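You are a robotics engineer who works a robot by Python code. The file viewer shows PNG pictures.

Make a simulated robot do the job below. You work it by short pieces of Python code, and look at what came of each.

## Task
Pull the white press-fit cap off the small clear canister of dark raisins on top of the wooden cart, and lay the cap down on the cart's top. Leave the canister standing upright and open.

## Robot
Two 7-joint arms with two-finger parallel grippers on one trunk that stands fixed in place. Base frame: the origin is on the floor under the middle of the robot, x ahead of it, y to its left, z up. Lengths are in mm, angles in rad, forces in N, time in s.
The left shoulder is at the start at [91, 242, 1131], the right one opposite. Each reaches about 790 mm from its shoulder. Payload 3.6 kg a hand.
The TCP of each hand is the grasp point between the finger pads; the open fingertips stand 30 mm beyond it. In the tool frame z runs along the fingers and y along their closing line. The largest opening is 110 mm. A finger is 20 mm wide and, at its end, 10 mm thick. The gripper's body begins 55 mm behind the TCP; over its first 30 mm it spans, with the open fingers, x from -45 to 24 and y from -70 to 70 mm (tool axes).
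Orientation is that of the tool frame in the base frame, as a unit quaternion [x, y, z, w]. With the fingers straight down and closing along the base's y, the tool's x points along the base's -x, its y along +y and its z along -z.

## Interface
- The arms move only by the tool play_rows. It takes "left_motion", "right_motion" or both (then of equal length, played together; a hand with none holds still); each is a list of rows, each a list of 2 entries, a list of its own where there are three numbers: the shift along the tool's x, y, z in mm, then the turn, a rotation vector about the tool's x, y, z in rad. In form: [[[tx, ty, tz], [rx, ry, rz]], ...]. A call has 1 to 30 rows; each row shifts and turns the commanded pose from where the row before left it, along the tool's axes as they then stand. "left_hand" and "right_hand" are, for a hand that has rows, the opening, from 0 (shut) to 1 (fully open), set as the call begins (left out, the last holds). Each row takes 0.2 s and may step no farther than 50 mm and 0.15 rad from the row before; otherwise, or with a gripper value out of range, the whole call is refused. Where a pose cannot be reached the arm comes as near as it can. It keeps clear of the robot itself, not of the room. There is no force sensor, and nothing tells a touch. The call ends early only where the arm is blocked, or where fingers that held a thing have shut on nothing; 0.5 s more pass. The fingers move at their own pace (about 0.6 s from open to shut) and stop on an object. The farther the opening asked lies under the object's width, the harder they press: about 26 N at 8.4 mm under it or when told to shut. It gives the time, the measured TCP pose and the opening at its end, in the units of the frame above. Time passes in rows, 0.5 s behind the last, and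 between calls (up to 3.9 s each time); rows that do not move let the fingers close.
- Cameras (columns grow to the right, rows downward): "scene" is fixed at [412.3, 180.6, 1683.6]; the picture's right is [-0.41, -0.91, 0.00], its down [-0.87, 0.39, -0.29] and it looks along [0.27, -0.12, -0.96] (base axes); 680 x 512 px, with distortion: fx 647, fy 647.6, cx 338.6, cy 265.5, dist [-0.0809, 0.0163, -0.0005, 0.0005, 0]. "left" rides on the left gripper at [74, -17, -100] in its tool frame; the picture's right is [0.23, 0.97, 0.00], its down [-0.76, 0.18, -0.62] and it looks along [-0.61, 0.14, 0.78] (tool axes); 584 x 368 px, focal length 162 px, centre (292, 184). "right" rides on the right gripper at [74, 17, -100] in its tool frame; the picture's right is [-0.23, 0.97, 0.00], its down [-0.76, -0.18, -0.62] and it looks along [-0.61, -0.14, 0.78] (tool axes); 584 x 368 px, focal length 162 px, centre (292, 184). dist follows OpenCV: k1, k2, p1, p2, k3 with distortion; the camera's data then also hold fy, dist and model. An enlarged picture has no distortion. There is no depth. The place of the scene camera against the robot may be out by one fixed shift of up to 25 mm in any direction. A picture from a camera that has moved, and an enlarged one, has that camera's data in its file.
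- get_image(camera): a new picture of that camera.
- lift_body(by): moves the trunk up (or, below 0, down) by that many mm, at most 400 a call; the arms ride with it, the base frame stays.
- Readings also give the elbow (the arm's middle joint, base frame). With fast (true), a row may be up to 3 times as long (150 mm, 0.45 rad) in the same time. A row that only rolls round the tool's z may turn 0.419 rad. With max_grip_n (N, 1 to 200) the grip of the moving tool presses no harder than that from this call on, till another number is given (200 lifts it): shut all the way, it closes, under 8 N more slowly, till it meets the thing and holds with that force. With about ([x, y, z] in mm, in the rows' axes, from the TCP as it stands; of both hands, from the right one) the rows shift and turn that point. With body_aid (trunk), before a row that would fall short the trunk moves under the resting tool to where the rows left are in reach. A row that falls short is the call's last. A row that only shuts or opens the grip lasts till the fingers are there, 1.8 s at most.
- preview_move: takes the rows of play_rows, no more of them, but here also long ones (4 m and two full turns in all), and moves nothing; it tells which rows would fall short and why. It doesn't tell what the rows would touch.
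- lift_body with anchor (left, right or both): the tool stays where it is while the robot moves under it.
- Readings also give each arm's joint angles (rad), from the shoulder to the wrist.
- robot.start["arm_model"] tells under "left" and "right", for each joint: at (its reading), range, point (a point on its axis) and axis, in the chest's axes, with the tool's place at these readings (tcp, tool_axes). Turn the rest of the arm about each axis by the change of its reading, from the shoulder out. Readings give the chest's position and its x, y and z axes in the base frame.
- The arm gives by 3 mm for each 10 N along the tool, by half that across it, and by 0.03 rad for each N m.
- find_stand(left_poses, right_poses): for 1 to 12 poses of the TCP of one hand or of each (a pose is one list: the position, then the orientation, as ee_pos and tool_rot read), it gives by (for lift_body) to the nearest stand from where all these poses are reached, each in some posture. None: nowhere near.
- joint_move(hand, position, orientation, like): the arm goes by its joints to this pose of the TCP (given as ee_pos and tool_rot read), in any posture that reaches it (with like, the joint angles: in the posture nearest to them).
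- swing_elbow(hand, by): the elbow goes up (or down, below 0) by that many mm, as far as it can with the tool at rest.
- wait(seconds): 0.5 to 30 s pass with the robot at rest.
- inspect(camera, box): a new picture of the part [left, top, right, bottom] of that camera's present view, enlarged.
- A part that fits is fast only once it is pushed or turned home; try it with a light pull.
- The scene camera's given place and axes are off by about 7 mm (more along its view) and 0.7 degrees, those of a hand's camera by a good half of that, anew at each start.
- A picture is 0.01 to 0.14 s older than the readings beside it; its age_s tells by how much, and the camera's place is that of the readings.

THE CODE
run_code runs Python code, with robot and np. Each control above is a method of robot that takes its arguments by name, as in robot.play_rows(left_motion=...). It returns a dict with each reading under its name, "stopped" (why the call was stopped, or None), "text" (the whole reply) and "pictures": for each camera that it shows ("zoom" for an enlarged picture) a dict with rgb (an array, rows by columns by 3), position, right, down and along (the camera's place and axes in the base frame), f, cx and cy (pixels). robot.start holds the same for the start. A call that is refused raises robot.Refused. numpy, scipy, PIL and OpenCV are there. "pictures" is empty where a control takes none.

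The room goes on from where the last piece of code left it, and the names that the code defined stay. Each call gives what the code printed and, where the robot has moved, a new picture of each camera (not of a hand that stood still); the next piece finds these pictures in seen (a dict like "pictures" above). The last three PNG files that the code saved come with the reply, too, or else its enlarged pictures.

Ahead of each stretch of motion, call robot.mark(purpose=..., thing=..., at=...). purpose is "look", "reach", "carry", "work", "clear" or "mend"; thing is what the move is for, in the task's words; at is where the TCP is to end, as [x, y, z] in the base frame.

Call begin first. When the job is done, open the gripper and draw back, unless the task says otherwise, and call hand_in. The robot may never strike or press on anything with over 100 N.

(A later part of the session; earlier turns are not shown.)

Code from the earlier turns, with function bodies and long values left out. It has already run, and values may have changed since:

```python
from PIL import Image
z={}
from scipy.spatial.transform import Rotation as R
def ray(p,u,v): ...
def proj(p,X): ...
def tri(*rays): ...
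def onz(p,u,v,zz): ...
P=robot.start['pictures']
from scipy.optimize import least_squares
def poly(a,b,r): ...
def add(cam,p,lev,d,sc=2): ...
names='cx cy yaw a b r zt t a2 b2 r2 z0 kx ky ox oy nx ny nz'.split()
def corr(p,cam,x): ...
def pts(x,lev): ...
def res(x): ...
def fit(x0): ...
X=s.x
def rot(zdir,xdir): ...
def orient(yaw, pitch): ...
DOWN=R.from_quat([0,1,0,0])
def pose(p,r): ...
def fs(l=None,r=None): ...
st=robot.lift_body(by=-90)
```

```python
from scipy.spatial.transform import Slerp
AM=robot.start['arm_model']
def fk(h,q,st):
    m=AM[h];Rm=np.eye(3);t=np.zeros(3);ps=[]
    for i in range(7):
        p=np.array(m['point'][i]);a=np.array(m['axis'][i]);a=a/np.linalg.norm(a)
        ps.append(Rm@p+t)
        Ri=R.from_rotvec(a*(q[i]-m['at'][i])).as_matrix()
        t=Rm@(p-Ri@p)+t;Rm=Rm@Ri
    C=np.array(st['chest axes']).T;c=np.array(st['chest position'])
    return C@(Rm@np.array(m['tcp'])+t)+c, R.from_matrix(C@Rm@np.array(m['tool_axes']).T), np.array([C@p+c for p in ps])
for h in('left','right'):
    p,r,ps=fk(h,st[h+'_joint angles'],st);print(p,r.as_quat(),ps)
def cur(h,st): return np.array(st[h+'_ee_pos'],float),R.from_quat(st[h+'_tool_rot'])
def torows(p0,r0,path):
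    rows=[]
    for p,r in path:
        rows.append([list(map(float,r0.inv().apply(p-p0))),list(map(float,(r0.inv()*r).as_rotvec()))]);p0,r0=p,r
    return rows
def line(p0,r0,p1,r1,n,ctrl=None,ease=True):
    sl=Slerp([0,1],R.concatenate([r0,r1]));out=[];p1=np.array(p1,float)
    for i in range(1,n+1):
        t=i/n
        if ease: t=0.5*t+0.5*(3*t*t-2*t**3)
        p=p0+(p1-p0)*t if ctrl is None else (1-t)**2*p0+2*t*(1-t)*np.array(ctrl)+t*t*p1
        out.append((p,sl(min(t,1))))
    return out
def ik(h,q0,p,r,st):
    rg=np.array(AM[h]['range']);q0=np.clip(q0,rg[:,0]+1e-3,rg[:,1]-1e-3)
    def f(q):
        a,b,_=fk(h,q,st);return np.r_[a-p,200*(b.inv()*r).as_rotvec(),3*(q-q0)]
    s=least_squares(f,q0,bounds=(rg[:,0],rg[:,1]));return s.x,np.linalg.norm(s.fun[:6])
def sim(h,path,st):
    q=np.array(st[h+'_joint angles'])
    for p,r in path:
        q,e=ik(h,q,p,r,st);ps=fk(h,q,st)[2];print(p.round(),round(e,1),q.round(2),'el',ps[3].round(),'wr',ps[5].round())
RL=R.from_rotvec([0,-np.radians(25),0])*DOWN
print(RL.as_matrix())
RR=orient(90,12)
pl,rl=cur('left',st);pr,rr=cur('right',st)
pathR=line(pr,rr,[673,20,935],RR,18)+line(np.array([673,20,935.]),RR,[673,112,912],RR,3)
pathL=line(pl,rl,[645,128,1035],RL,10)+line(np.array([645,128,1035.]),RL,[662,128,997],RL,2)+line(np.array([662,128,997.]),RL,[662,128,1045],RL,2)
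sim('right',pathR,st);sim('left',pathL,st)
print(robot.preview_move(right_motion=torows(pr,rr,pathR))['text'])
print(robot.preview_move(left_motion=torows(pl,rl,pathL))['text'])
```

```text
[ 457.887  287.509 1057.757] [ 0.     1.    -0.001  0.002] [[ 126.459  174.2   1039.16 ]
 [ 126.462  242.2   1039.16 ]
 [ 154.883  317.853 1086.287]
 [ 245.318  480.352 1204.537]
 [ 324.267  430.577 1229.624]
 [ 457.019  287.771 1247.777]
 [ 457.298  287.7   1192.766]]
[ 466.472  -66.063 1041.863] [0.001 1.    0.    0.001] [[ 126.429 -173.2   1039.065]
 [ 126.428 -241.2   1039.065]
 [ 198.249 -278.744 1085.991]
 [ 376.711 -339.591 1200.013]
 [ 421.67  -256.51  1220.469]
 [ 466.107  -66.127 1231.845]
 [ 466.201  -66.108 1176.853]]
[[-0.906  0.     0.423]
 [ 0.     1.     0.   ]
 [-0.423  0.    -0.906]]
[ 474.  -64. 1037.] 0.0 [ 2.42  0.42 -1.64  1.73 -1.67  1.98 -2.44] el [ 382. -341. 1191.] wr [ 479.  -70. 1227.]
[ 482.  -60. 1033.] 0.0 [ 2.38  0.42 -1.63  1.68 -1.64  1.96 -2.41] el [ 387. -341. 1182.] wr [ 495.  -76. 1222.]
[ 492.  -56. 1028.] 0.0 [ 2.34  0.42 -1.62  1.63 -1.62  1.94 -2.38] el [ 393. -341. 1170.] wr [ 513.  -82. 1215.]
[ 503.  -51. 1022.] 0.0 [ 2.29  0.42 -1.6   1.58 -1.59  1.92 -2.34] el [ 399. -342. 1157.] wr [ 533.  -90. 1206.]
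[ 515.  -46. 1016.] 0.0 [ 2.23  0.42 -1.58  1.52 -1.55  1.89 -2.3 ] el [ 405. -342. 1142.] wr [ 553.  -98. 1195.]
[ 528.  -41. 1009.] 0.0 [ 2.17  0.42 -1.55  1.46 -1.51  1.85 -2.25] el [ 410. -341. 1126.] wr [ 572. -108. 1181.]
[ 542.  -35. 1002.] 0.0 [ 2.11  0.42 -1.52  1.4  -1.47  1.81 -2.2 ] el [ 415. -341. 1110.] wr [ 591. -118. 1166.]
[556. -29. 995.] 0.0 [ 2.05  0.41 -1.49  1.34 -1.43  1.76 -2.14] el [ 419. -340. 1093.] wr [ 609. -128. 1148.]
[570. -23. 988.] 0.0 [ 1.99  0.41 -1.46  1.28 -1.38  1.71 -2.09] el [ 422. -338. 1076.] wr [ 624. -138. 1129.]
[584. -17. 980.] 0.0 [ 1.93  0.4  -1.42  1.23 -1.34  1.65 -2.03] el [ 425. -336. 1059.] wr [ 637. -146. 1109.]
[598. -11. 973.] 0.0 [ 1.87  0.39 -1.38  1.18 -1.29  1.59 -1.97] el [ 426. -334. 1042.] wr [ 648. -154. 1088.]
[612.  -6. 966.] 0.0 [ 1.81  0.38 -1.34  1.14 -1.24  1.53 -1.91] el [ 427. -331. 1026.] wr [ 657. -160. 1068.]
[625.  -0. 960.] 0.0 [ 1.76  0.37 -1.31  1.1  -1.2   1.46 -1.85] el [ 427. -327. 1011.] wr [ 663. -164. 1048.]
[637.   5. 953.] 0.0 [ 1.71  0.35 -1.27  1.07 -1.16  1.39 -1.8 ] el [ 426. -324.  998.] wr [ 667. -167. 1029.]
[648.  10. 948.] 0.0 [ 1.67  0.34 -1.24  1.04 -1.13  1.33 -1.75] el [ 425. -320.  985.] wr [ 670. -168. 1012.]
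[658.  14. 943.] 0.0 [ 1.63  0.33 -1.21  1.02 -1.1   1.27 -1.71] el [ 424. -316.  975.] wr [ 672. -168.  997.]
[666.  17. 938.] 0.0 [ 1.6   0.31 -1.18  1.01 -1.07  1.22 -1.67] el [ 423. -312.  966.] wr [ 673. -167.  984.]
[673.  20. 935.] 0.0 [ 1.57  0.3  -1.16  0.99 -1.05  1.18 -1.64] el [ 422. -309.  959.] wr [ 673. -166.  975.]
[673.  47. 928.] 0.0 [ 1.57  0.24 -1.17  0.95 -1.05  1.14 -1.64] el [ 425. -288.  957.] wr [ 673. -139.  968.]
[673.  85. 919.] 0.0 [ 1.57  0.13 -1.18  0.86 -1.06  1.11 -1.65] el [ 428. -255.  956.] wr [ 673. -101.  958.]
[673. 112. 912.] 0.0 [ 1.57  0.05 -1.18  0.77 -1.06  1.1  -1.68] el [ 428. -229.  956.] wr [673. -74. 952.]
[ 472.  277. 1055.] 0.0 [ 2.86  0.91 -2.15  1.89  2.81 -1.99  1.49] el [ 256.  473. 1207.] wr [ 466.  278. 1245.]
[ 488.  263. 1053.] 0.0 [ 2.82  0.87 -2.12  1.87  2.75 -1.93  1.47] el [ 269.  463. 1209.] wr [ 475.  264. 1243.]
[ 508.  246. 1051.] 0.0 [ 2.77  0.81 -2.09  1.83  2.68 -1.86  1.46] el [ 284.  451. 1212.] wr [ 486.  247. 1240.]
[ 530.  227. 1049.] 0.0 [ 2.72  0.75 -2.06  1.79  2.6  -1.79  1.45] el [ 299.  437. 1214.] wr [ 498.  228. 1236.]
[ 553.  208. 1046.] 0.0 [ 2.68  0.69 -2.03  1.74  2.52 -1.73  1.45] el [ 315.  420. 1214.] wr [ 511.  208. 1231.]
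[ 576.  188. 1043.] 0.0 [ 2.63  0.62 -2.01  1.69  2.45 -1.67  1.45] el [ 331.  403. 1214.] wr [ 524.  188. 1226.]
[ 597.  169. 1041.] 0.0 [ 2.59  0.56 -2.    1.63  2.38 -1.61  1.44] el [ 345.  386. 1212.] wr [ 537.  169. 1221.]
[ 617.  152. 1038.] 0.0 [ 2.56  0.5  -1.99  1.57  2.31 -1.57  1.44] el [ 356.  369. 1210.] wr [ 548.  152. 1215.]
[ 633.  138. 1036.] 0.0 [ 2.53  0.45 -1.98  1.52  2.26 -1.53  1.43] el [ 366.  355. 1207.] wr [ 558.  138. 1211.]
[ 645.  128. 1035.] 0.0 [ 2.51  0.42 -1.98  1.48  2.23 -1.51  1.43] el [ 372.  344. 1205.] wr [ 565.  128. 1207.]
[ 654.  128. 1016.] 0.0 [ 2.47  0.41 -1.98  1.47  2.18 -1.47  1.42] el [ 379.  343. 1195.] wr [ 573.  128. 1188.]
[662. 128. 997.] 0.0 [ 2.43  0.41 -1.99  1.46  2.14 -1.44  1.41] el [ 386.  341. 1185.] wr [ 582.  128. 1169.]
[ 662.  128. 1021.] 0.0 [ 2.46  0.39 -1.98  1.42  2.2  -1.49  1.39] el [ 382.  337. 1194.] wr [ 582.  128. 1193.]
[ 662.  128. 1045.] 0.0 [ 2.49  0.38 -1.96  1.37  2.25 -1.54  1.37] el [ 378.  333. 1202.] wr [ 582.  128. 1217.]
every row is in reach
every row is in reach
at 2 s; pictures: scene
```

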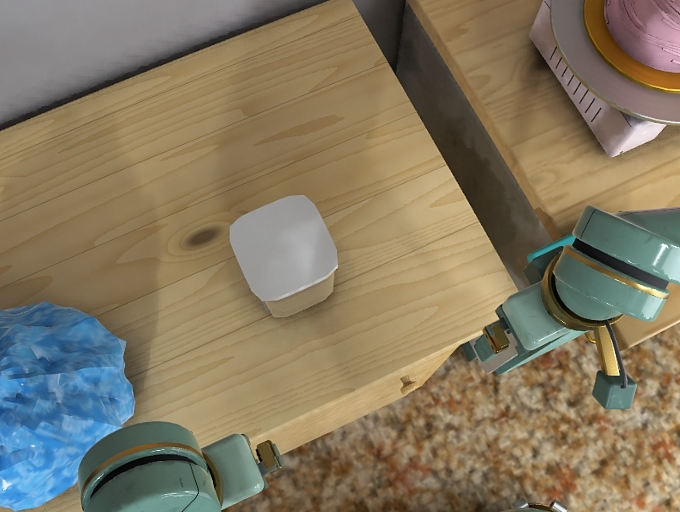

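```python
RL=R.from_rotvec([0,0,0.01])*R.from_rotvec([0,-np.radians(16),0])*DOWN
RR=orient(90.6,18)
pl,rl=cur('left',st);pr,rr=cur('right',st)
pathR=line(pr,rr,[672,15,942],RR,17)
pathL=line(pl,rl,[652,128,1045],RL,17)
print(max(np.linalg.norm(r[1]) for r in torows(pr,rr,pathR)))
robot.mark(purpose='reach',thing='canister of raisins (right hand) and its white cap (left hand)',at=[672,15,942])
k=11
st=robot.play_rows(left_motion=torows(pl,rl,pathL[:k]),right_motion=torows(pr,rr,pathR[:k]),left_hand=1,right_hand=1)
print(st['text'])
if st['stopped'] is None and st['right_elbow'][2]>1030:
    st=robot.play_rows(left_motion=torows(*pathL[k-1],pathL[k:]),right_motion=torows(*pathR[k-1],pathR[k:]))
    print(st['text']);cmdL=pathL[-1];cmdR=pathR[-1]
```

```text
0.14080520828089563
t: 5.0
left_ee_pos: [590.2, 179.6, 1049.0]
left_tool_rot: [-0.005, 0.995, 0.001, 0.095]
left_width: 110.1
left_joint angles: [2.492, 0.576, -1.838, 1.532, 2.531, -1.899, 1.527]
left_elbow: [359.8, 385.8, 1189.5]
right_ee_pos: [609.4, -10.6, 970.2]
right_tool_rot: [0.422, 0.795, 0.305, -0.312]
right_width: 109.9
right_joint angles: [1.874, 0.377, -1.375, 1.154, -1.318, 1.592, -1.897]
right_elbow: [430.0, -329.8, 1042.0]
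left joints allow a turn about the tool's z of: [5.236, -1.92]
right joints allow a turn about the tool's z of: [5.411, -1.047]
trunk travel left (down, up): [-158.0, 605.0]
chest position: [110.2, -0.0, 1045.1]
chest axes: [[0.9526, 0.0, -0.3043], [0.0, 1.0, 0.0], [0.3043, 0.0, 0.9526]]
t: 6.7
left_ee_pos: [651.4, 129.5, 1043.7]
left_tool_rot: [-0.006, 0.991, 0.003, 0.136]
left_width: 110.1
left_joint angles: [2.393, 0.365, -1.799, 1.251, 2.402, -1.834, 1.443]
left_elbow: [394.0, 327.5, 1180.1]
right_ee_pos: [672.8, 14.0, 940.6]
right_tool_rot: [0.572, 0.574, 0.41, -0.419]
right_width: 109.9
right_joint angles: [1.635, 0.318, -1.192, 1.014, -1.148, 1.223, -1.548]
right_elbow: [427.7, -313.3, 978.7]
left joints allow a turn about the tool's z of: [5.061, -1.92]
right joints allow a turn about the tool's z of: [5.236, -1.396]
trunk travel left (down, up): [-158.0, 605.0]
chest position: [109.9, 0.1, 1045.2]
chest axes: [[0.9527, 0.0, -0.3041], [0.0, 1.0, -0.0001], [0.3041, 0.0001, 0.9527]]
at 7 s; pictures: scene, right, left
```

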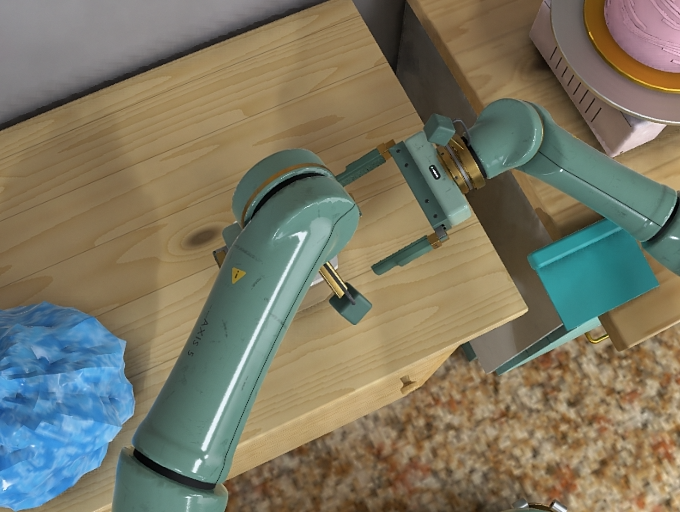

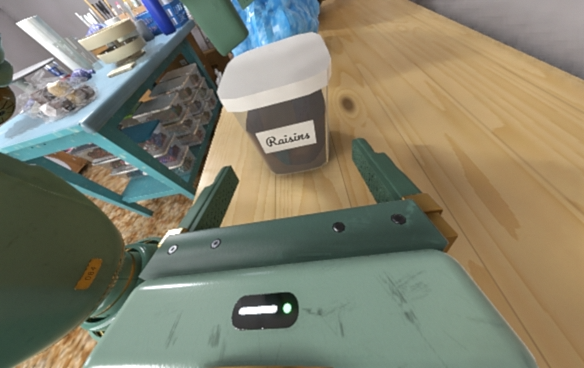

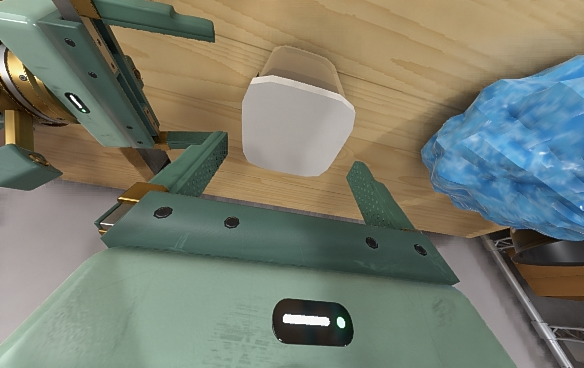

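```python
st1=st
z['r5']=robot.inspect(camera='right',box=[200,20,380,190])['pictures']['zoom']
z['l5']=robot.inspect(camera='left',box=[190,15,380,190])['pictures']['zoom']
z['s5']=robot.inspect(camera='scene',box=[300,120,500,300])['pictures']['zoom']
def show(*ks,sc=2):
    for k in ks:
        im=Image.fromarray(z[k]['rgb']); im.resize((im.width*sc,im.height*sc),Image.LANCZOS).save(f'z_{k}.png')
show('r5','l5','s5')
print(z['r5']['position'],z['l5']['position'])
```

```text
[ 693.3  -58.2 1042.8] [ 554.2  110.8 1121.5]
at 7 s; pictures: z_r5.png, z_l5.png, z_s5.png
```

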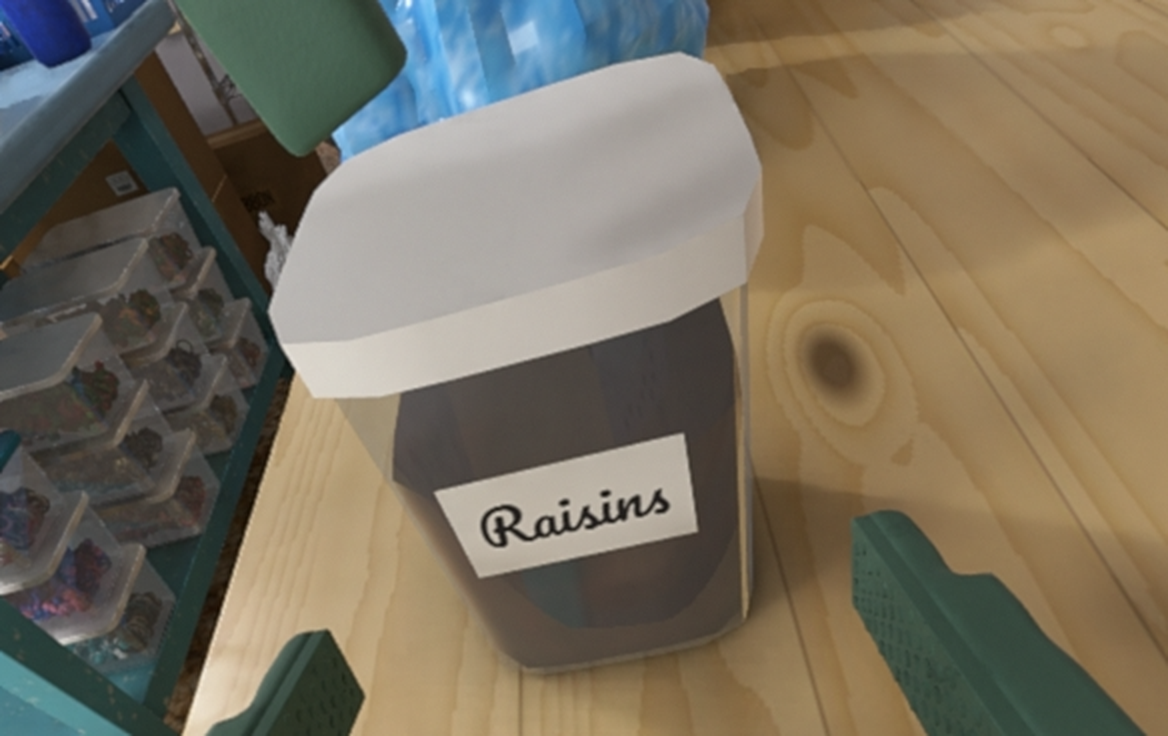

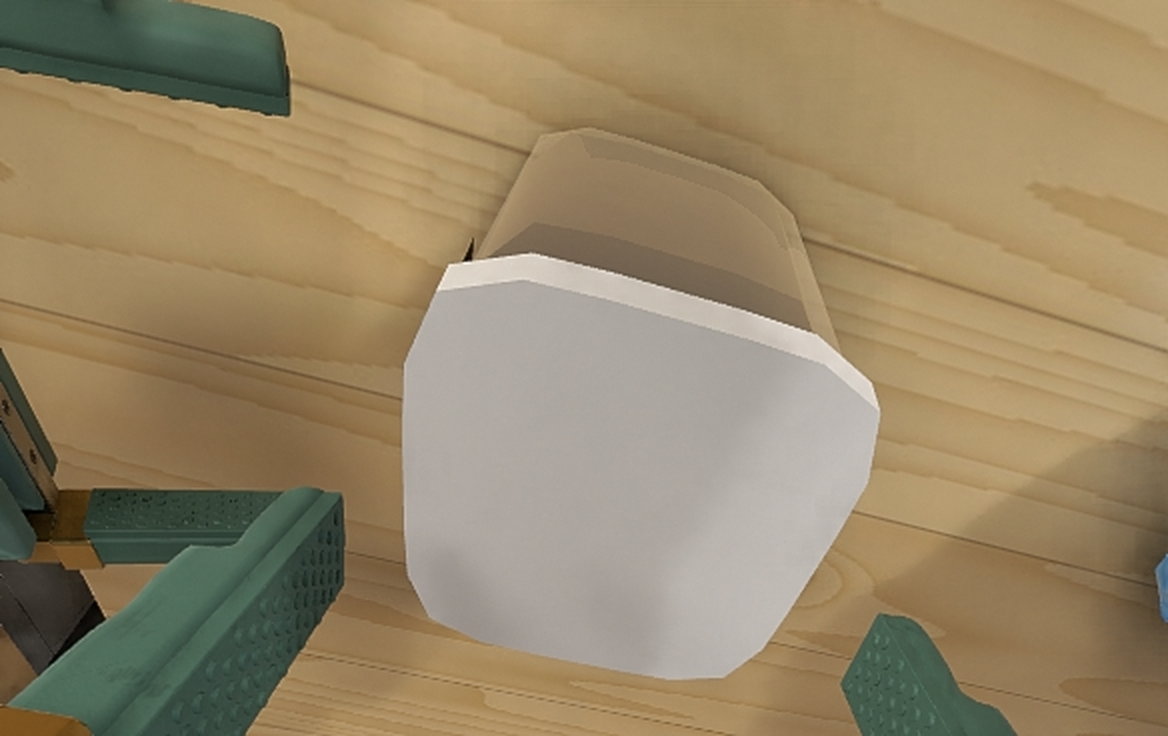

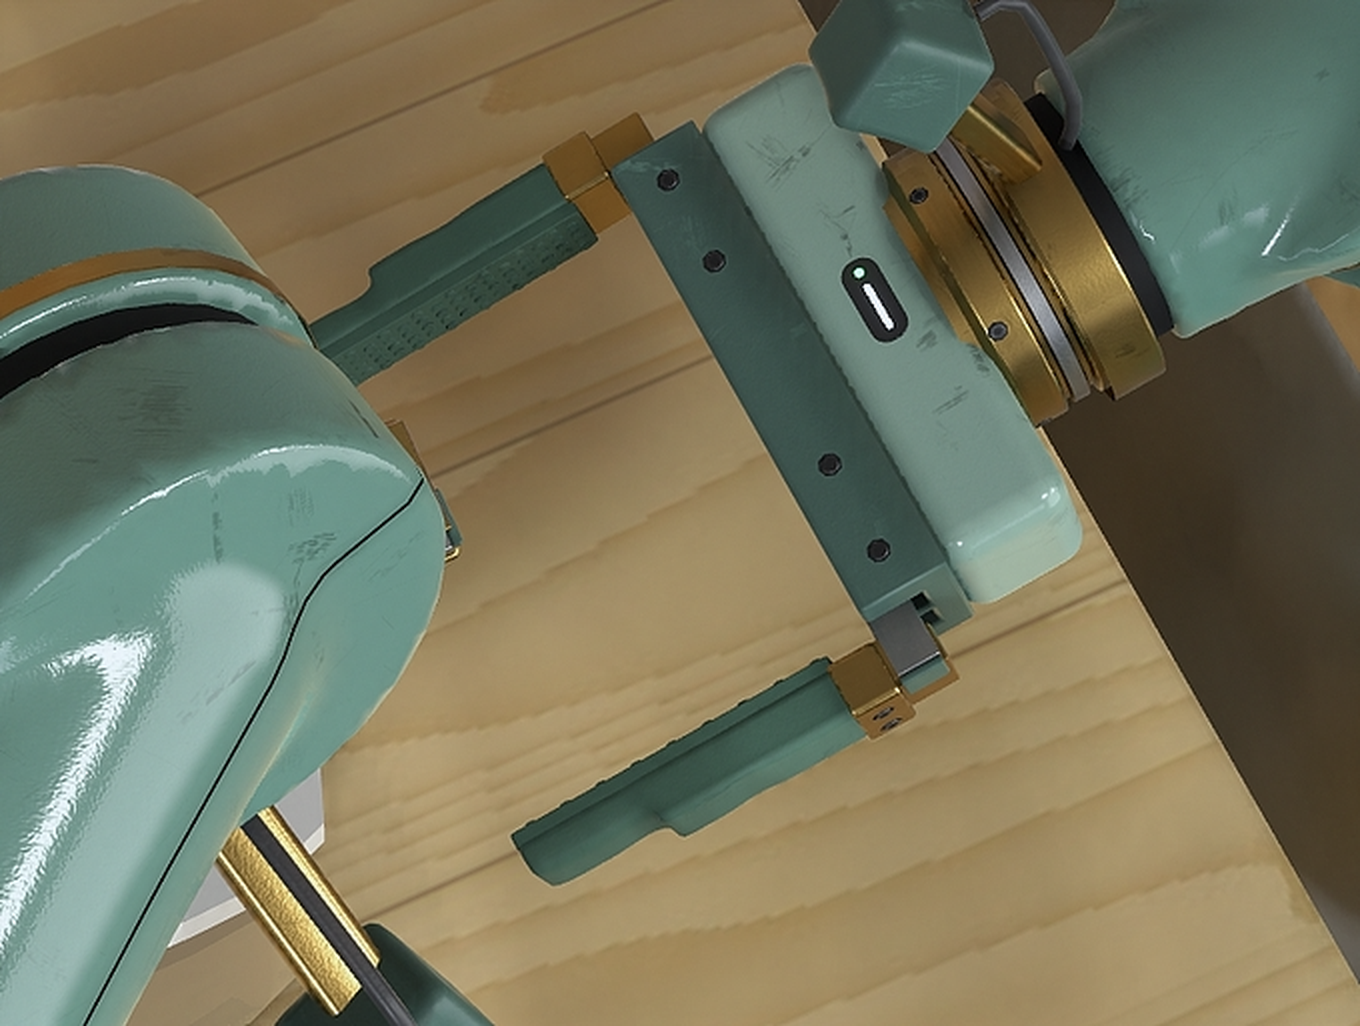

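```python
add('L',z['l5'],'top',{4:(437,292),5:(524,280),6:(823,365),7:(880,412),8:(868,487),9:(763,650),10:(724,677),11:(668,679),0:(480,641),1:(430,617),2:(408,577),3:(403,366)})
add('L',z['l5'],'low',{4:(449,265),5:(531,254),6:(817,335),7:(873,382)})
add('L',z['l5'],'bot',{4:(541,137),5:(588,127),6:(758,181),7:(795,215)})
add('R',z['r5'],'top',{5:(269,312),4:(283,345),3:(356,340),1:(743,209),0:(761,169),11:(714,66),10:(682,52),9:(629,60),6:(316,190)})
add('R',z['r5'],'low',{4:(313,398),3:(383,396),1:(746,282),0:(763,236)})
add('R',z['r5'],'bot',{4:(525,670),1:(745,620)})
add('R',z['r5'],'knot',{0:(832,362)})
fobs=[]
def addf(cam,p,h,st,d):
    pp,rr=cur(h,st)
    for k,(u,v) in d.items(): fobs.append((cam,p,pp,rr,st[h+'_width'],k,(u+.5)/2-.5,(v+.5)/2-.5))
addf('R',z['r5'],'right',st1,{(1,1):(852,520),(-1,1):(853,600),(1,-1):(327,630),(-1,-1):(364,695)})
addf('L',z['l5'],'left',st1,{(1,-1):(342,494),(-1,-1):(344,586),(1,1):(879,614),(-1,1):(842,685)})
addf('L',z['l5'],'right',st1,{(1,-1):(290,116)})
addf('S',z['s5'],'right',st1,{(1,-1):(512,836)})
res0=res
def res(x):
    r=list(res0(x[:37]))
    for cam,p,pp,rr,w,k,u,v in fobs:
        Xf=pp+rr.apply([k[0]*x[37],k[1]*(w/2+x[38]),30+x[39]])
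        r+=list((proj(corr(p,cam,x),Xf)[0]-[u,v])/1.2)
    r+=[(x[37]-10)/2,x[38]/1,x[39]/1]
    return np.array(r)
def fit(x0):
    s=least_squares(res,x0,x_scale='jac',loss='soft_l1')
    sd=np.sqrt(np.diag(np.linalg.inv(s.jac.T@s.jac)))
    print({n:(round(float(v),3),round(float(e),2)) for n,v,e in zip(names,s.x,sd)})
    print(s.x[19:37].reshape(3,6),s.x[37:]); print(s.cost, np.abs(s.fun).max())
    return s
s=fit(np.r_[X,10,0,0]);X=s.x
print(s.fun.round(1))
```

```text
{'cx': (669.575, 0.3), 'cy': (129.935, 0.31), 'yaw': (0.008, 0.0), 'a': (52.368, 0.21), 'b': (52.188, 0.22), 'r': (22.113, 0.15), 'zt': (981.852, 0.46), 't': (11.883, 0.23), 'a2': (45.828, 0.5), 'b2': (46.406, 0.27), 'r2': (19.453, 0.24), 'z0': (860.0, 0.75), 'kx': (769.645, 1.02), 'ky': (213.891, 0.86), 'ox': (503.844, 1.74), 'oy': (-127.91, 2.1), 'nx': (496.593, 2.73), 'ny': (18.901, 2.88), 'nz': (620.252, 11.43)}
[[ 6.124 -5.619 25.751  0.014 -0.005  0.007]
 [ 0.316  0.189  4.456 -0.004 -0.004 -0.01 ]
 [ 0.617 -1.204 -1.583 -0.002 -0.001 -0.007]] [ 9.726  0.96  -0.301]
109.00129353400388 13.197162263728615
[ -4.9   0.1  -0.3   0.1   0.3   0.4   0.5   0.6  -1.   -1.6   0.1   0.8
   0.4   1.1   1.1  -2.   -3.5  -7.5   0.1   0.8   0.5  -0.1  -2.5   0.6
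  -7.2 -13.2  -0.   -0.8   0.    0.9   1.6   0.5  -0.4  -0.3   0.7   0.6
   0.2  -1.1   0.7   0.7   0.7   0.2  -1.2   0.2  -0.8   0.    0.7  -0.1
  -0.2   0.3   1.4  -0.4  -0.7  -1.    2.   -1.5  -0.2   0.6   0.8  -0.1
   0.5  -0.9  -1.2  -0.   -0.2  -0.4  -0.6   0.5   5.5   1.   -1.7  -0.4
   0.    0.1   6.4   1.   -0.9   0.2   0.1  -0.1  -1.7  -2.2  -0.4  -2.
   0.6   0.1   0.1   4.   -0.2   0.3  -0.   -0.1  -0.3  -0.    0.4   0.1
   0.3   0.    0.2   0.9   0.7   0.5  -0.3   0.5  -0.7  -0.1   0.3  -0.4
  -0.6   0.6  -0.   -1.8  -0.4  -0.   -0.4   0.    0.7   0.4   0.8   0.6
   0.3   0.4  -0.1  -0.7   0.1  -0.8   0.2   0.6   0.1  -0.4   0.1  -0.
  -1.3   0.6  -0.   -0.1   0.5   0.2   0.6   0.2  -0.9   0.1   0.2  -0.8
   0.2  -1.1  -2.    0.1   0.6   2.3   1.2  -0.1   0.3   0.   -1.    0.7
  -5.1   2.   -0.8   0.3   1.2  -1.1  -1.2  -0.2   0.4   0.1   0.8   0.
  -7.5  -0.9  -1.9   1.5   0.8   1.    0.4  -0.4   1.8   1.8  -0.6   0.9
   0.1   0.1   1.8  -0.8  -0.9  -2.1   0.2  -0.5  -0.6  -0.4  -0.2  -1.7
   0.1   0.3  -0.5   2.3   0.2  -1.4   0.3   0.1   0.9   0.3   0.4  -1.2
   0.4   0.2  -0.6   0.1  -0.3  -1.1   0.2   1.8  -0.1   1.   -0.3]
at 7 s; pictures: none, as the robot has not moved
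```

```python
def move(L=None,Rr=None,n=4,ctrlL=None,ctrlR=None,**kw):
    global cmdL,cmdR,st
    a={}
    if L is not None:
        p=line(*cmdL,*L,n,ctrl=ctrlL);a['left_motion']=torows(*cmdL,p);nl=p[-1]
    if Rr is not None:
        p=line(*cmdR,*Rr,n,ctrl=ctrlR);a['right_motion']=torows(*cmdR,p);nr=p[-1]
    st=robot.play_rows(**a,**kw)
    if L is not None: cmdL=nl
    if Rr is not None: cmdR=nr
    print({k:st[k] for k in ('stopped','t','left_ee_pos','left_tool_rot','left_width','right_ee_pos','right_tool_rot','right_width','right_elbow')})
Z=[[0,0,0],[0,0,0]]
robot.mark(purpose='reach',thing='canister of raisins',at=[669.5,112,912])
move(L=([657.5,129.5,1021],RL),Rr=([669.5,112,912],RR),n=6)
if st['stopped'] is None and np.linalg.norm(np.array(st['right_ee_pos'])-cmdR[0])<4:
    st=robot.play_rows(right_motion=[Z],right_hand=0);print(st['text'])
```

```text
{'stopped': None, 't': 8.3, 'left_ee_pos': [659.7, 129.8, 1021.0], 'left_tool_rot': [-0.006, 0.991, 0.002, 0.137], 'left_width': 110.1, 'right_ee_pos': [668.9, 113.0, 911.8], 'right_tool_rot': [0.571, 0.575, 0.41, -0.419], 'right_width': 109.9, 'right_elbow': [432.9, -235.1, 968.2]}
t: 9.2
left_ee_pos: [659.7, 130.0, 1021.2]
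left_tool_rot: [-0.006, 0.991, 0.002, 0.137]
left_width: 110.1
left_joint angles: [2.349, 0.374, -1.801, 1.269, 2.344, -1.787, 1.433]
left_elbow: [397.7, 332.0, 1170.2]
right_ee_pos: [668.6, 113.3, 911.8]
right_tool_rot: [0.569, 0.574, 0.412, -0.421]
right_width: 97.0
right_joint angles: [1.613, 0.061, -1.206, 0.822, -1.169, 1.112, -1.55]
right_elbow: [431.5, -233.5, 965.2]
right joints allow a turn about the tool's z of: [5.236, -1.396]
trunk travel left (down, up): [-158.0, 605.0]
chest position: [110.2, -0.0, 1045.1]
chest axes: [[0.9525, -0.0001, -0.3044], [0.0001, 1.0, 0.0], [0.3044, 0.0, 0.9525]]
at 9 s; pictures: scene, right, left
```

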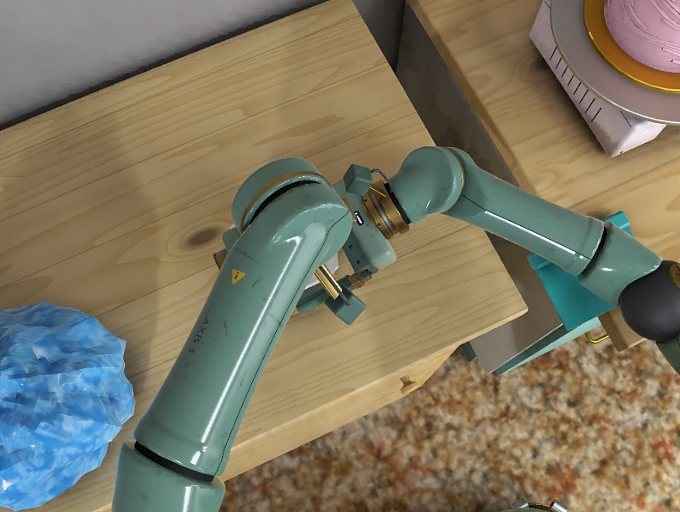

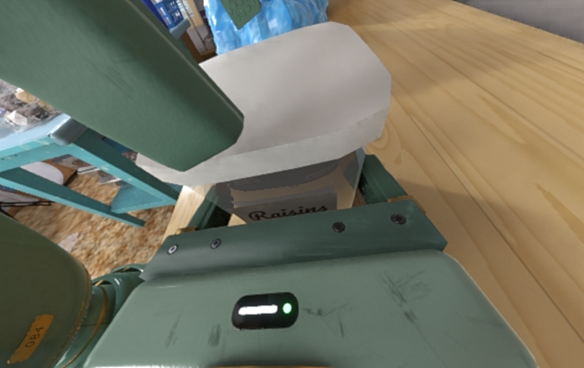

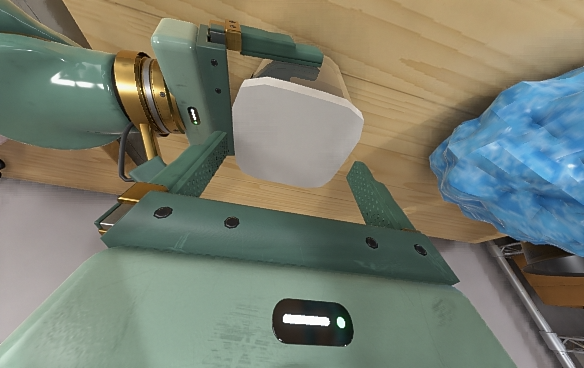

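```python
st2=st
z['l6']=robot.inspect(camera='left',box=[195,40,385,200])['pictures']['zoom']
z['r6']=robot.get_image(camera='right')['pictures']['right']
from PIL import ImageDraw
def overlay(k,cam,extra=[],levs=('top','low','bot')):
    im=Image.fromarray(z[k]['rgb']); im=im.resize((im.width*2,im.height*2),Image.LANCZOS);d=ImageDraw.Draw(im)
    p=corr(z[k],cam,X)
    for lev in levs:
        for u,v in proj(p,pts(X,lev))*2+.5: d.ellipse([u-2,v-2,u+2,v+2],fill={'top':'red','low':'blue','bot':'green'}[lev])
    for e in extra:
        u,v=proj(p,e)[0]*2+.5; d.ellipse([u-2,v-2,u+2,v+2],fill='yellow')
    im.save(f'z_{k}.png')
pp,rr_=cur('left',st)
tips=[pp+rr_.apply([a*10,b*55.5,30]) for a in(1,-1) for b in (1,-1)]
print(np.array(tips))
overlay('l6','L',tips);overlay('r6','R',tips)
```

```text
[[657.524 185.55  989.741]
 [658.904  74.559 989.484]
 [676.772 185.777 995.167]
 [678.152  74.786 994.91 ]]
at 9 s; pictures: z_l6.png, z_r6.png
```

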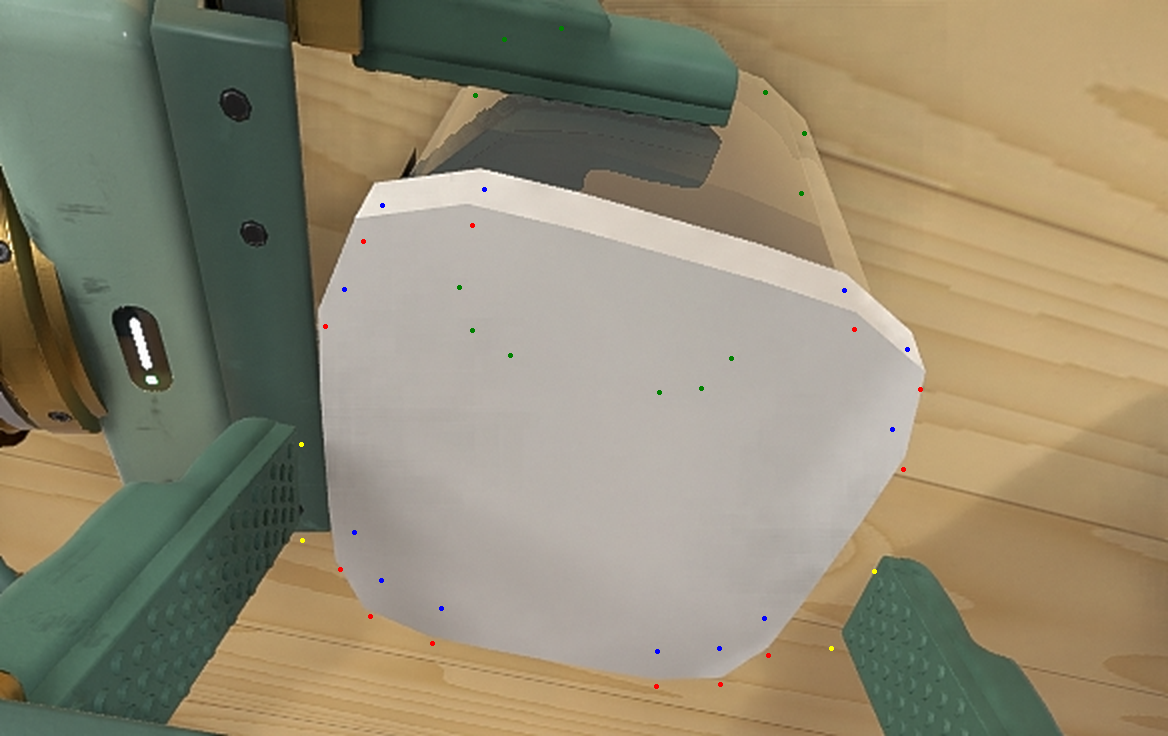

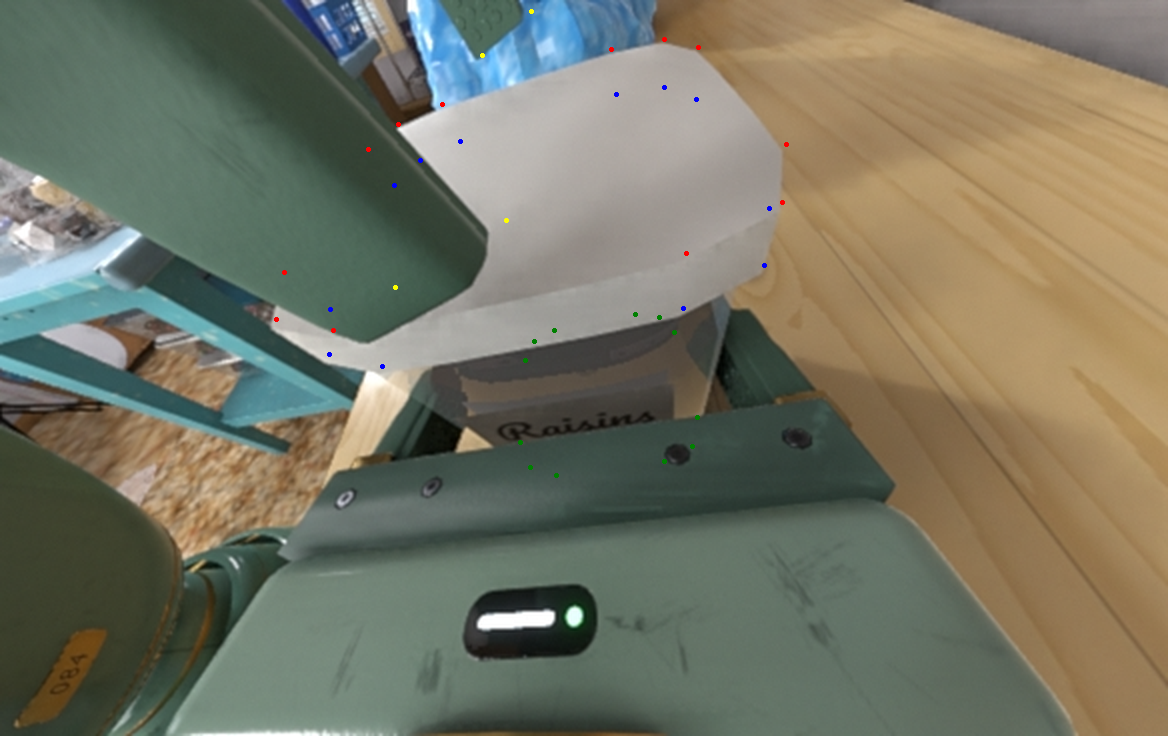

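```python
for k,s_ in (('l5',st1),('l6',st2)):
    pp,r_=cur('left',s_);p=z[k]
    print(k,r_.inv().apply(p['position']-pp),r_.inv().apply(p['along']),r_.inv().apply(p['right']),p['f'],p['cx'],p['cy'])
    print(proj(corr(p,'L',X),[pp+r_.apply([a*X[37],b*(55.05+X[38]),30+X[39]]) for a in(1,-1) for b in (1,-1)])*2+.5)
for k,uv in (('l5',[(879,614),(342,494),(842,685),(344,586)]),('l6',[(882,556),(295,427),(842,633),(299,520)])):
    p=z[k];print([(round((u/2-.25-p['cx'])/p['f'],4),round((v/2-.25-p['cy'])/p['f'],4)) for u,v in uv])
```

```text
l5 [  72.846  -17.128 -101.245] [-0.607  0.142  0.782] [ 0.227  0.974 -0.001] 340.6 306.7 355.4
[[880.019 614.59 ]
 [344.168 494.684]
 [840.626 685.266]
 [345.07  583.076]]
l6 [  76.305  -17.471 -100.93 ] [-0.606  0.145  0.783] [ 0.229  0.973 -0.003] 372.5 296.6 331.2
[[876.573 573.688]
 [298.364 446.06 ]
 [834.548 648.794]
 [299.175 539.877]]
[(0.3892, -0.1428), (-0.3991, -0.319), (0.3349, -0.0386), (-0.3962, -0.1839)]
[(0.387, -0.1435), (-0.4009, -0.3166), (0.3333, -0.0401), (-0.3956, -0.1918)]
at 9 s; pictures: none, as the robot has not moved
```

```python
capL={4:(357,218),5:(467,205),6:(855,312),7:(925,370),8:(905,455),9:(766,648),10:(720,677),11:(655,679),0:(427,634),1:(366,608),2:(335,560),3:(319,308)}
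lowL={4:(375,183),5:(480,169),6:(844,272),7:(910,330)}
tipL={(1,1):(882,556),(1,-1):(295,427),(-1,1):(842,633),(-1,-1):(299,522)}
capR={9:(609,53),10:(662,44),11:(697,51),0:(783,152),5:(272,326)}
lowR={4:(326,362),3:(378,372),2:(681,316),1:(762,272)}
tipR={(1,1):(478,58),(-1,1):(525,15)}
pL=corr(z['l6'],'L',X);pR=corr(z['r6'],'R',X)
def f2(y):
    x=X.copy();x[0]+=y[0];x[1]+=y[1];x[2]+=y[2];r=[]
    a=dict(pL);a['position']=pL['position']+y[6:9]
    b=dict(pR);b['position']=pR['position']+y[9:12]
    for p,ct,cl,tp in((a,capL,lowL,tipL),(b,capR,lowR,tipR)):
        for lev,dd in(('top',ct),('low',cl)):
            for i,uv in dd.items(): r+=list((proj(p,pts(x,lev)[i])[0]*2+.5-uv)/2)
        for k,uv in tp.items(): r+=list((proj(p,cmdL[0]+y[3:6]+r_.apply([k[0]*X[37],k[1]*(55.05+X[38]),30+X[39]]))[0]*2+.5-uv)/2)
    return np.r_[r,y[6:12]/1.2,y[3:6]/1.5]
s2=least_squares(f2,np.zeros(12),loss='soft_l1');y=s2.x
print('cap',X[:3]+y[:3],'tcp',cmdL[0]+y[3:6],y[6:],s2.fun.round(1))
```

```text
cap [668.031 128.604   0.008] tcp [ 657.16   129.467 1020.747] [ 1.013 -0.142  0.651 -0.636  0.163  0.244] [ -0.4   0.7  -0.1  -1.3   0.   -0.7  -1.2   0.9   0.    0.1   0.8  -0.8
  -0.1  -0.5   0.3  -0.3   0.9   0.6   0.   -0.4   0.5  -0.5  -0.5   0.2
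   0.3   0.7  -0.1  -0.7   0.5   0.   -0.3   1.1   0.8   0.7   0.7  -0.8
  -0.8   0.9  -0.8   0.2   0.2  -0.    0.1  -0.5  -0.1  -0.    0.5  -0.4
   3.8 -23.4  -0.9  -0.4  -0.2   1.   -0.3   0.3  -0.4   0.4  -0.2   0.1
   0.1   0.9   0.8  -0.1   0.5  -0.5   0.1   0.2  -0.2  -0.   -0.2]
at 9 s; pictures: none, as the robot has not moved
```

```python
robot.mark(purpose='reach',thing='white press-fit cap',at=[661,128.7,1001.5])
move(L=([661,128.7,1001.5],RL),n=4)
if st['stopped'] is None and st['left_ee_pos'][2]<1005:
    st=robot.play_rows(left_motion=[Z],left_hand=0);print(st['text'])
```

```text
{'stopped': None, 't': 10.5, 'left_ee_pos': [660.7, 130.9, 1000.7], 'left_tool_rot': [-0.006, 0.991, 0.002, 0.137], 'left_width': 110.1, 'right_ee_pos': [668.6, 113.5, 911.8], 'right_tool_rot': [0.569, 0.574, 0.412, -0.421], 'right_width': 97.0, 'right_elbow': [431.5, -233.5, 965.2]}
t: 11.3
left_ee_pos: [660.7, 131.1, 1000.6]
left_tool_rot: [-0.007, 0.991, 0.002, 0.137]
left_width: 104.4
left_joint angles: [2.313, 0.382, -1.803, 1.293, 2.292, -1.744, 1.433]
left_elbow: [401.9, 334.5, 1157.2]
right_ee_pos: [670.2, 113.2, 912.3]
right_tool_rot: [0.569, 0.574, 0.412, -0.421]
right_width: 97.0
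right_joint angles: [1.614, 0.059, -1.206, 0.82, -1.169, 1.114, -1.552]
right_elbow: [431.5, -233.5, 965.2]
left joints allow a turn about the tool's z of: [4.887, -1.92]
trunk travel left (down, up): [-158.0, 605.0]
chest position: [110.2, -0.0, 1045.1]
chest axes: [[0.9526, 0.0001, -0.3044], [-0.0001, 1.0, 0.0], [0.3044, 0.0, 0.9526]]
at 11 s; pictures: scene, left
```

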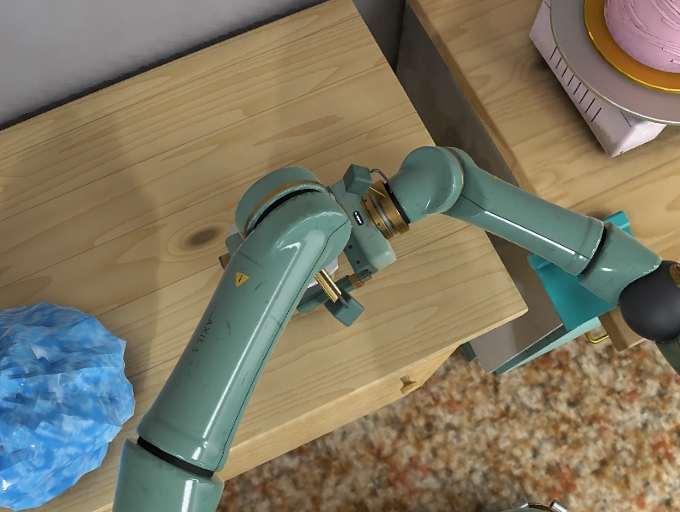

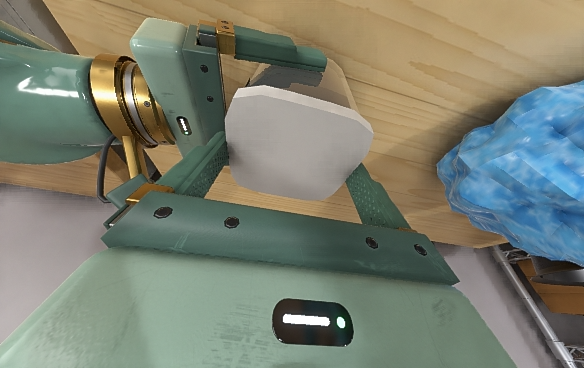

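```python
z['r7']=robot.get_image(camera='right')['pictures']['right']
z['l7']=robot.inspect(camera='left',box=[195,40,395,215])['pictures']['zoom']
show('r7','l7');print(z['r7']['position'],z['l7']['position'],z['l6']['position'])
```

```text
[ 689.3   38.7 1013.3] [ 563.8  110.7 1077.6] [ 559.1  111.1 1097.6]
at 11 s; pictures: z_r7.png, z_l7.png
```

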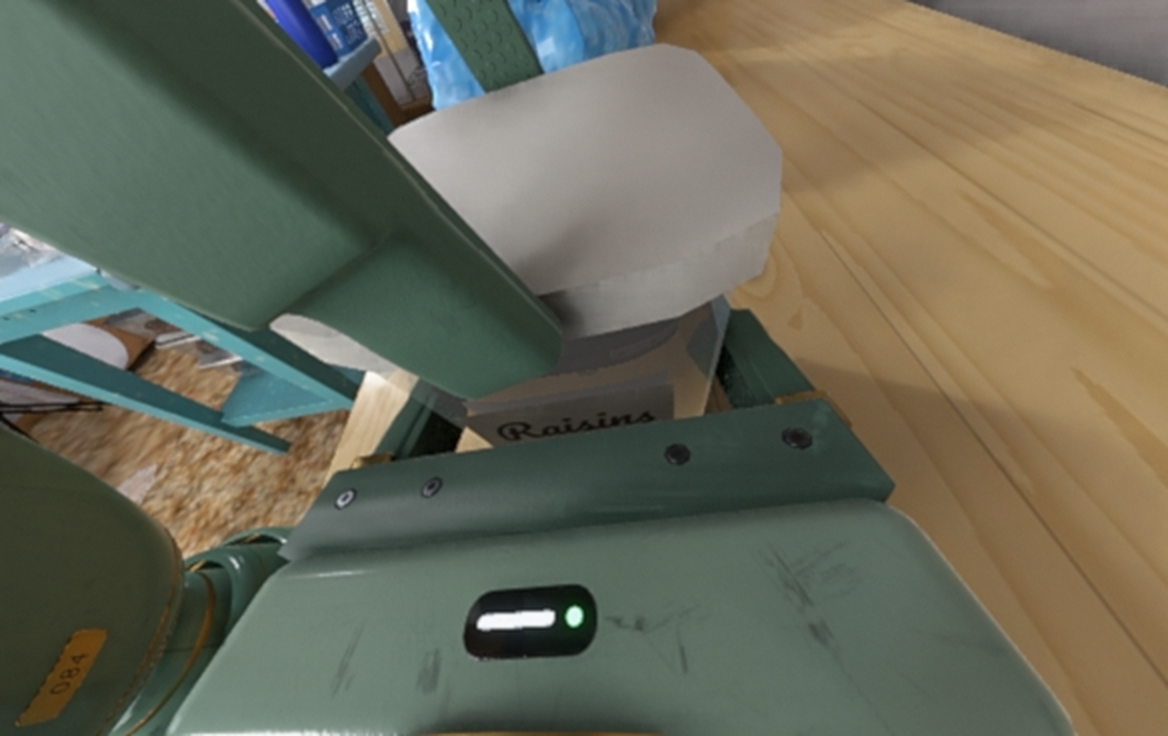

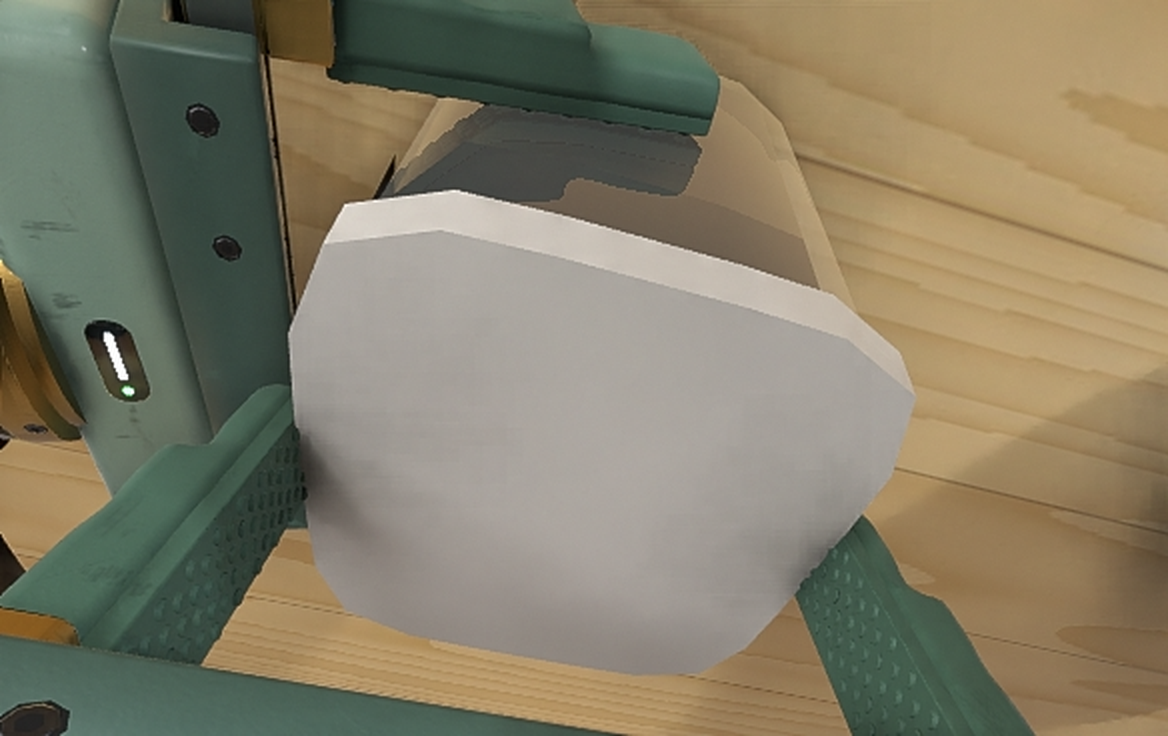

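```python
robot.mark(purpose='work',thing='white press-fit cap',at=[661,128.7,1030])
move(L=([661,128.7,1030],RL),Rr=cmdR,n=10)
```

```text
{'stopped': 'stopped in row 9 (left hand): the held thing left the tool; the commanded pose is now the measured one', 't': 13.4, 'left_ee_pos': [661.8, 130.8, 1027.9], 'left_tool_rot': [-0.007, 0.991, 0.002, 0.136], 'left_width': 43.9, 'right_ee_pos': [668.7, 110.7, 913.6], 'right_tool_rot': [0.569, 0.574, 0.412, -0.421], 'right_width': 97.0, 'right_elbow': [431.5, -233.5, 965.2]}
at 13 s; pictures: scene, left
```

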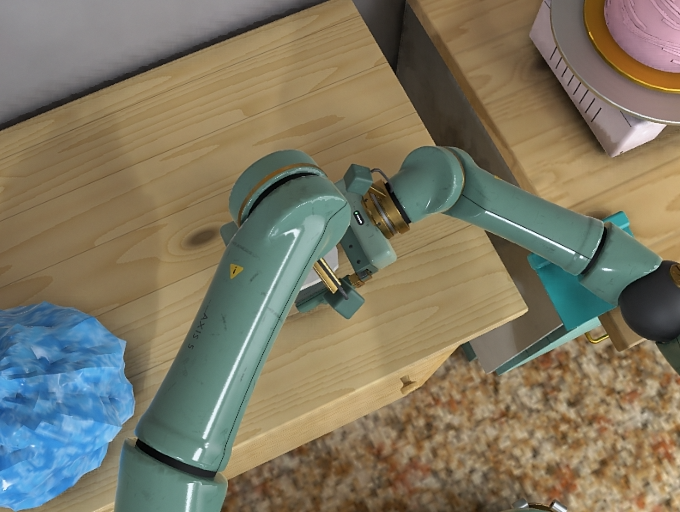

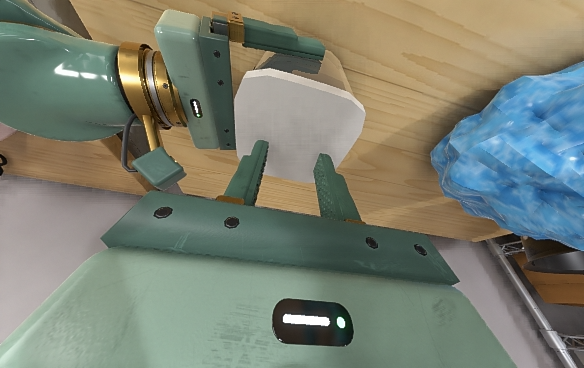

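```python
g=robot.get_image(camera='right');z['r8']=g['pictures']['right'];print(g['text'])
z['l8']=robot.inspect(camera='left',box=[195,25,395,200])['pictures']['zoom']
show('r8','l8');print(z['r8']['position'],z['l8']['position']);print(st['text'])
```

```text
taken
[ 689.4   37.9 1013.2] [ 563.9  112.4 1103.7]
t: 13.4
left_ee_pos: [661.8, 130.8, 1027.9]
left_tool_rot: [-0.007, 0.991, 0.002, 0.136]
left_width: 43.9
left_joint angles: [2.347, 0.36, -1.791, 1.23, 2.353, -1.805, 1.421]
left_elbow: [402.5, 326.8, 1170.1]
right_ee_pos: [668.7, 110.7, 913.6]
right_tool_rot: [0.569, 0.574, 0.412, -0.421]
right_width: 97.0
right_joint angles: [1.613, 0.059, -1.206, 0.819, -1.168, 1.115, -1.553]
right_elbow: [431.5, -233.5, 965.2]
left joints allow a turn about the tool's z of: [4.887, -1.92]
right joints allow a turn about the tool's z of: [5.236, -1.396]
trunk travel left (down, up): [-157.0, 606.0]
chest position: [110.1, -0.1, 1045.2]
chest axes: [[0.9526, 0.0, -0.3042], [0.0, 1.0, 0.0001], [0.3042, -0.0001, 0.9526]]
stopped in row 9 (left hand): the held thing left the tool; the commanded pose is now the measured one
at 14 s; pictures: z_r8.png, z_l8.png
```

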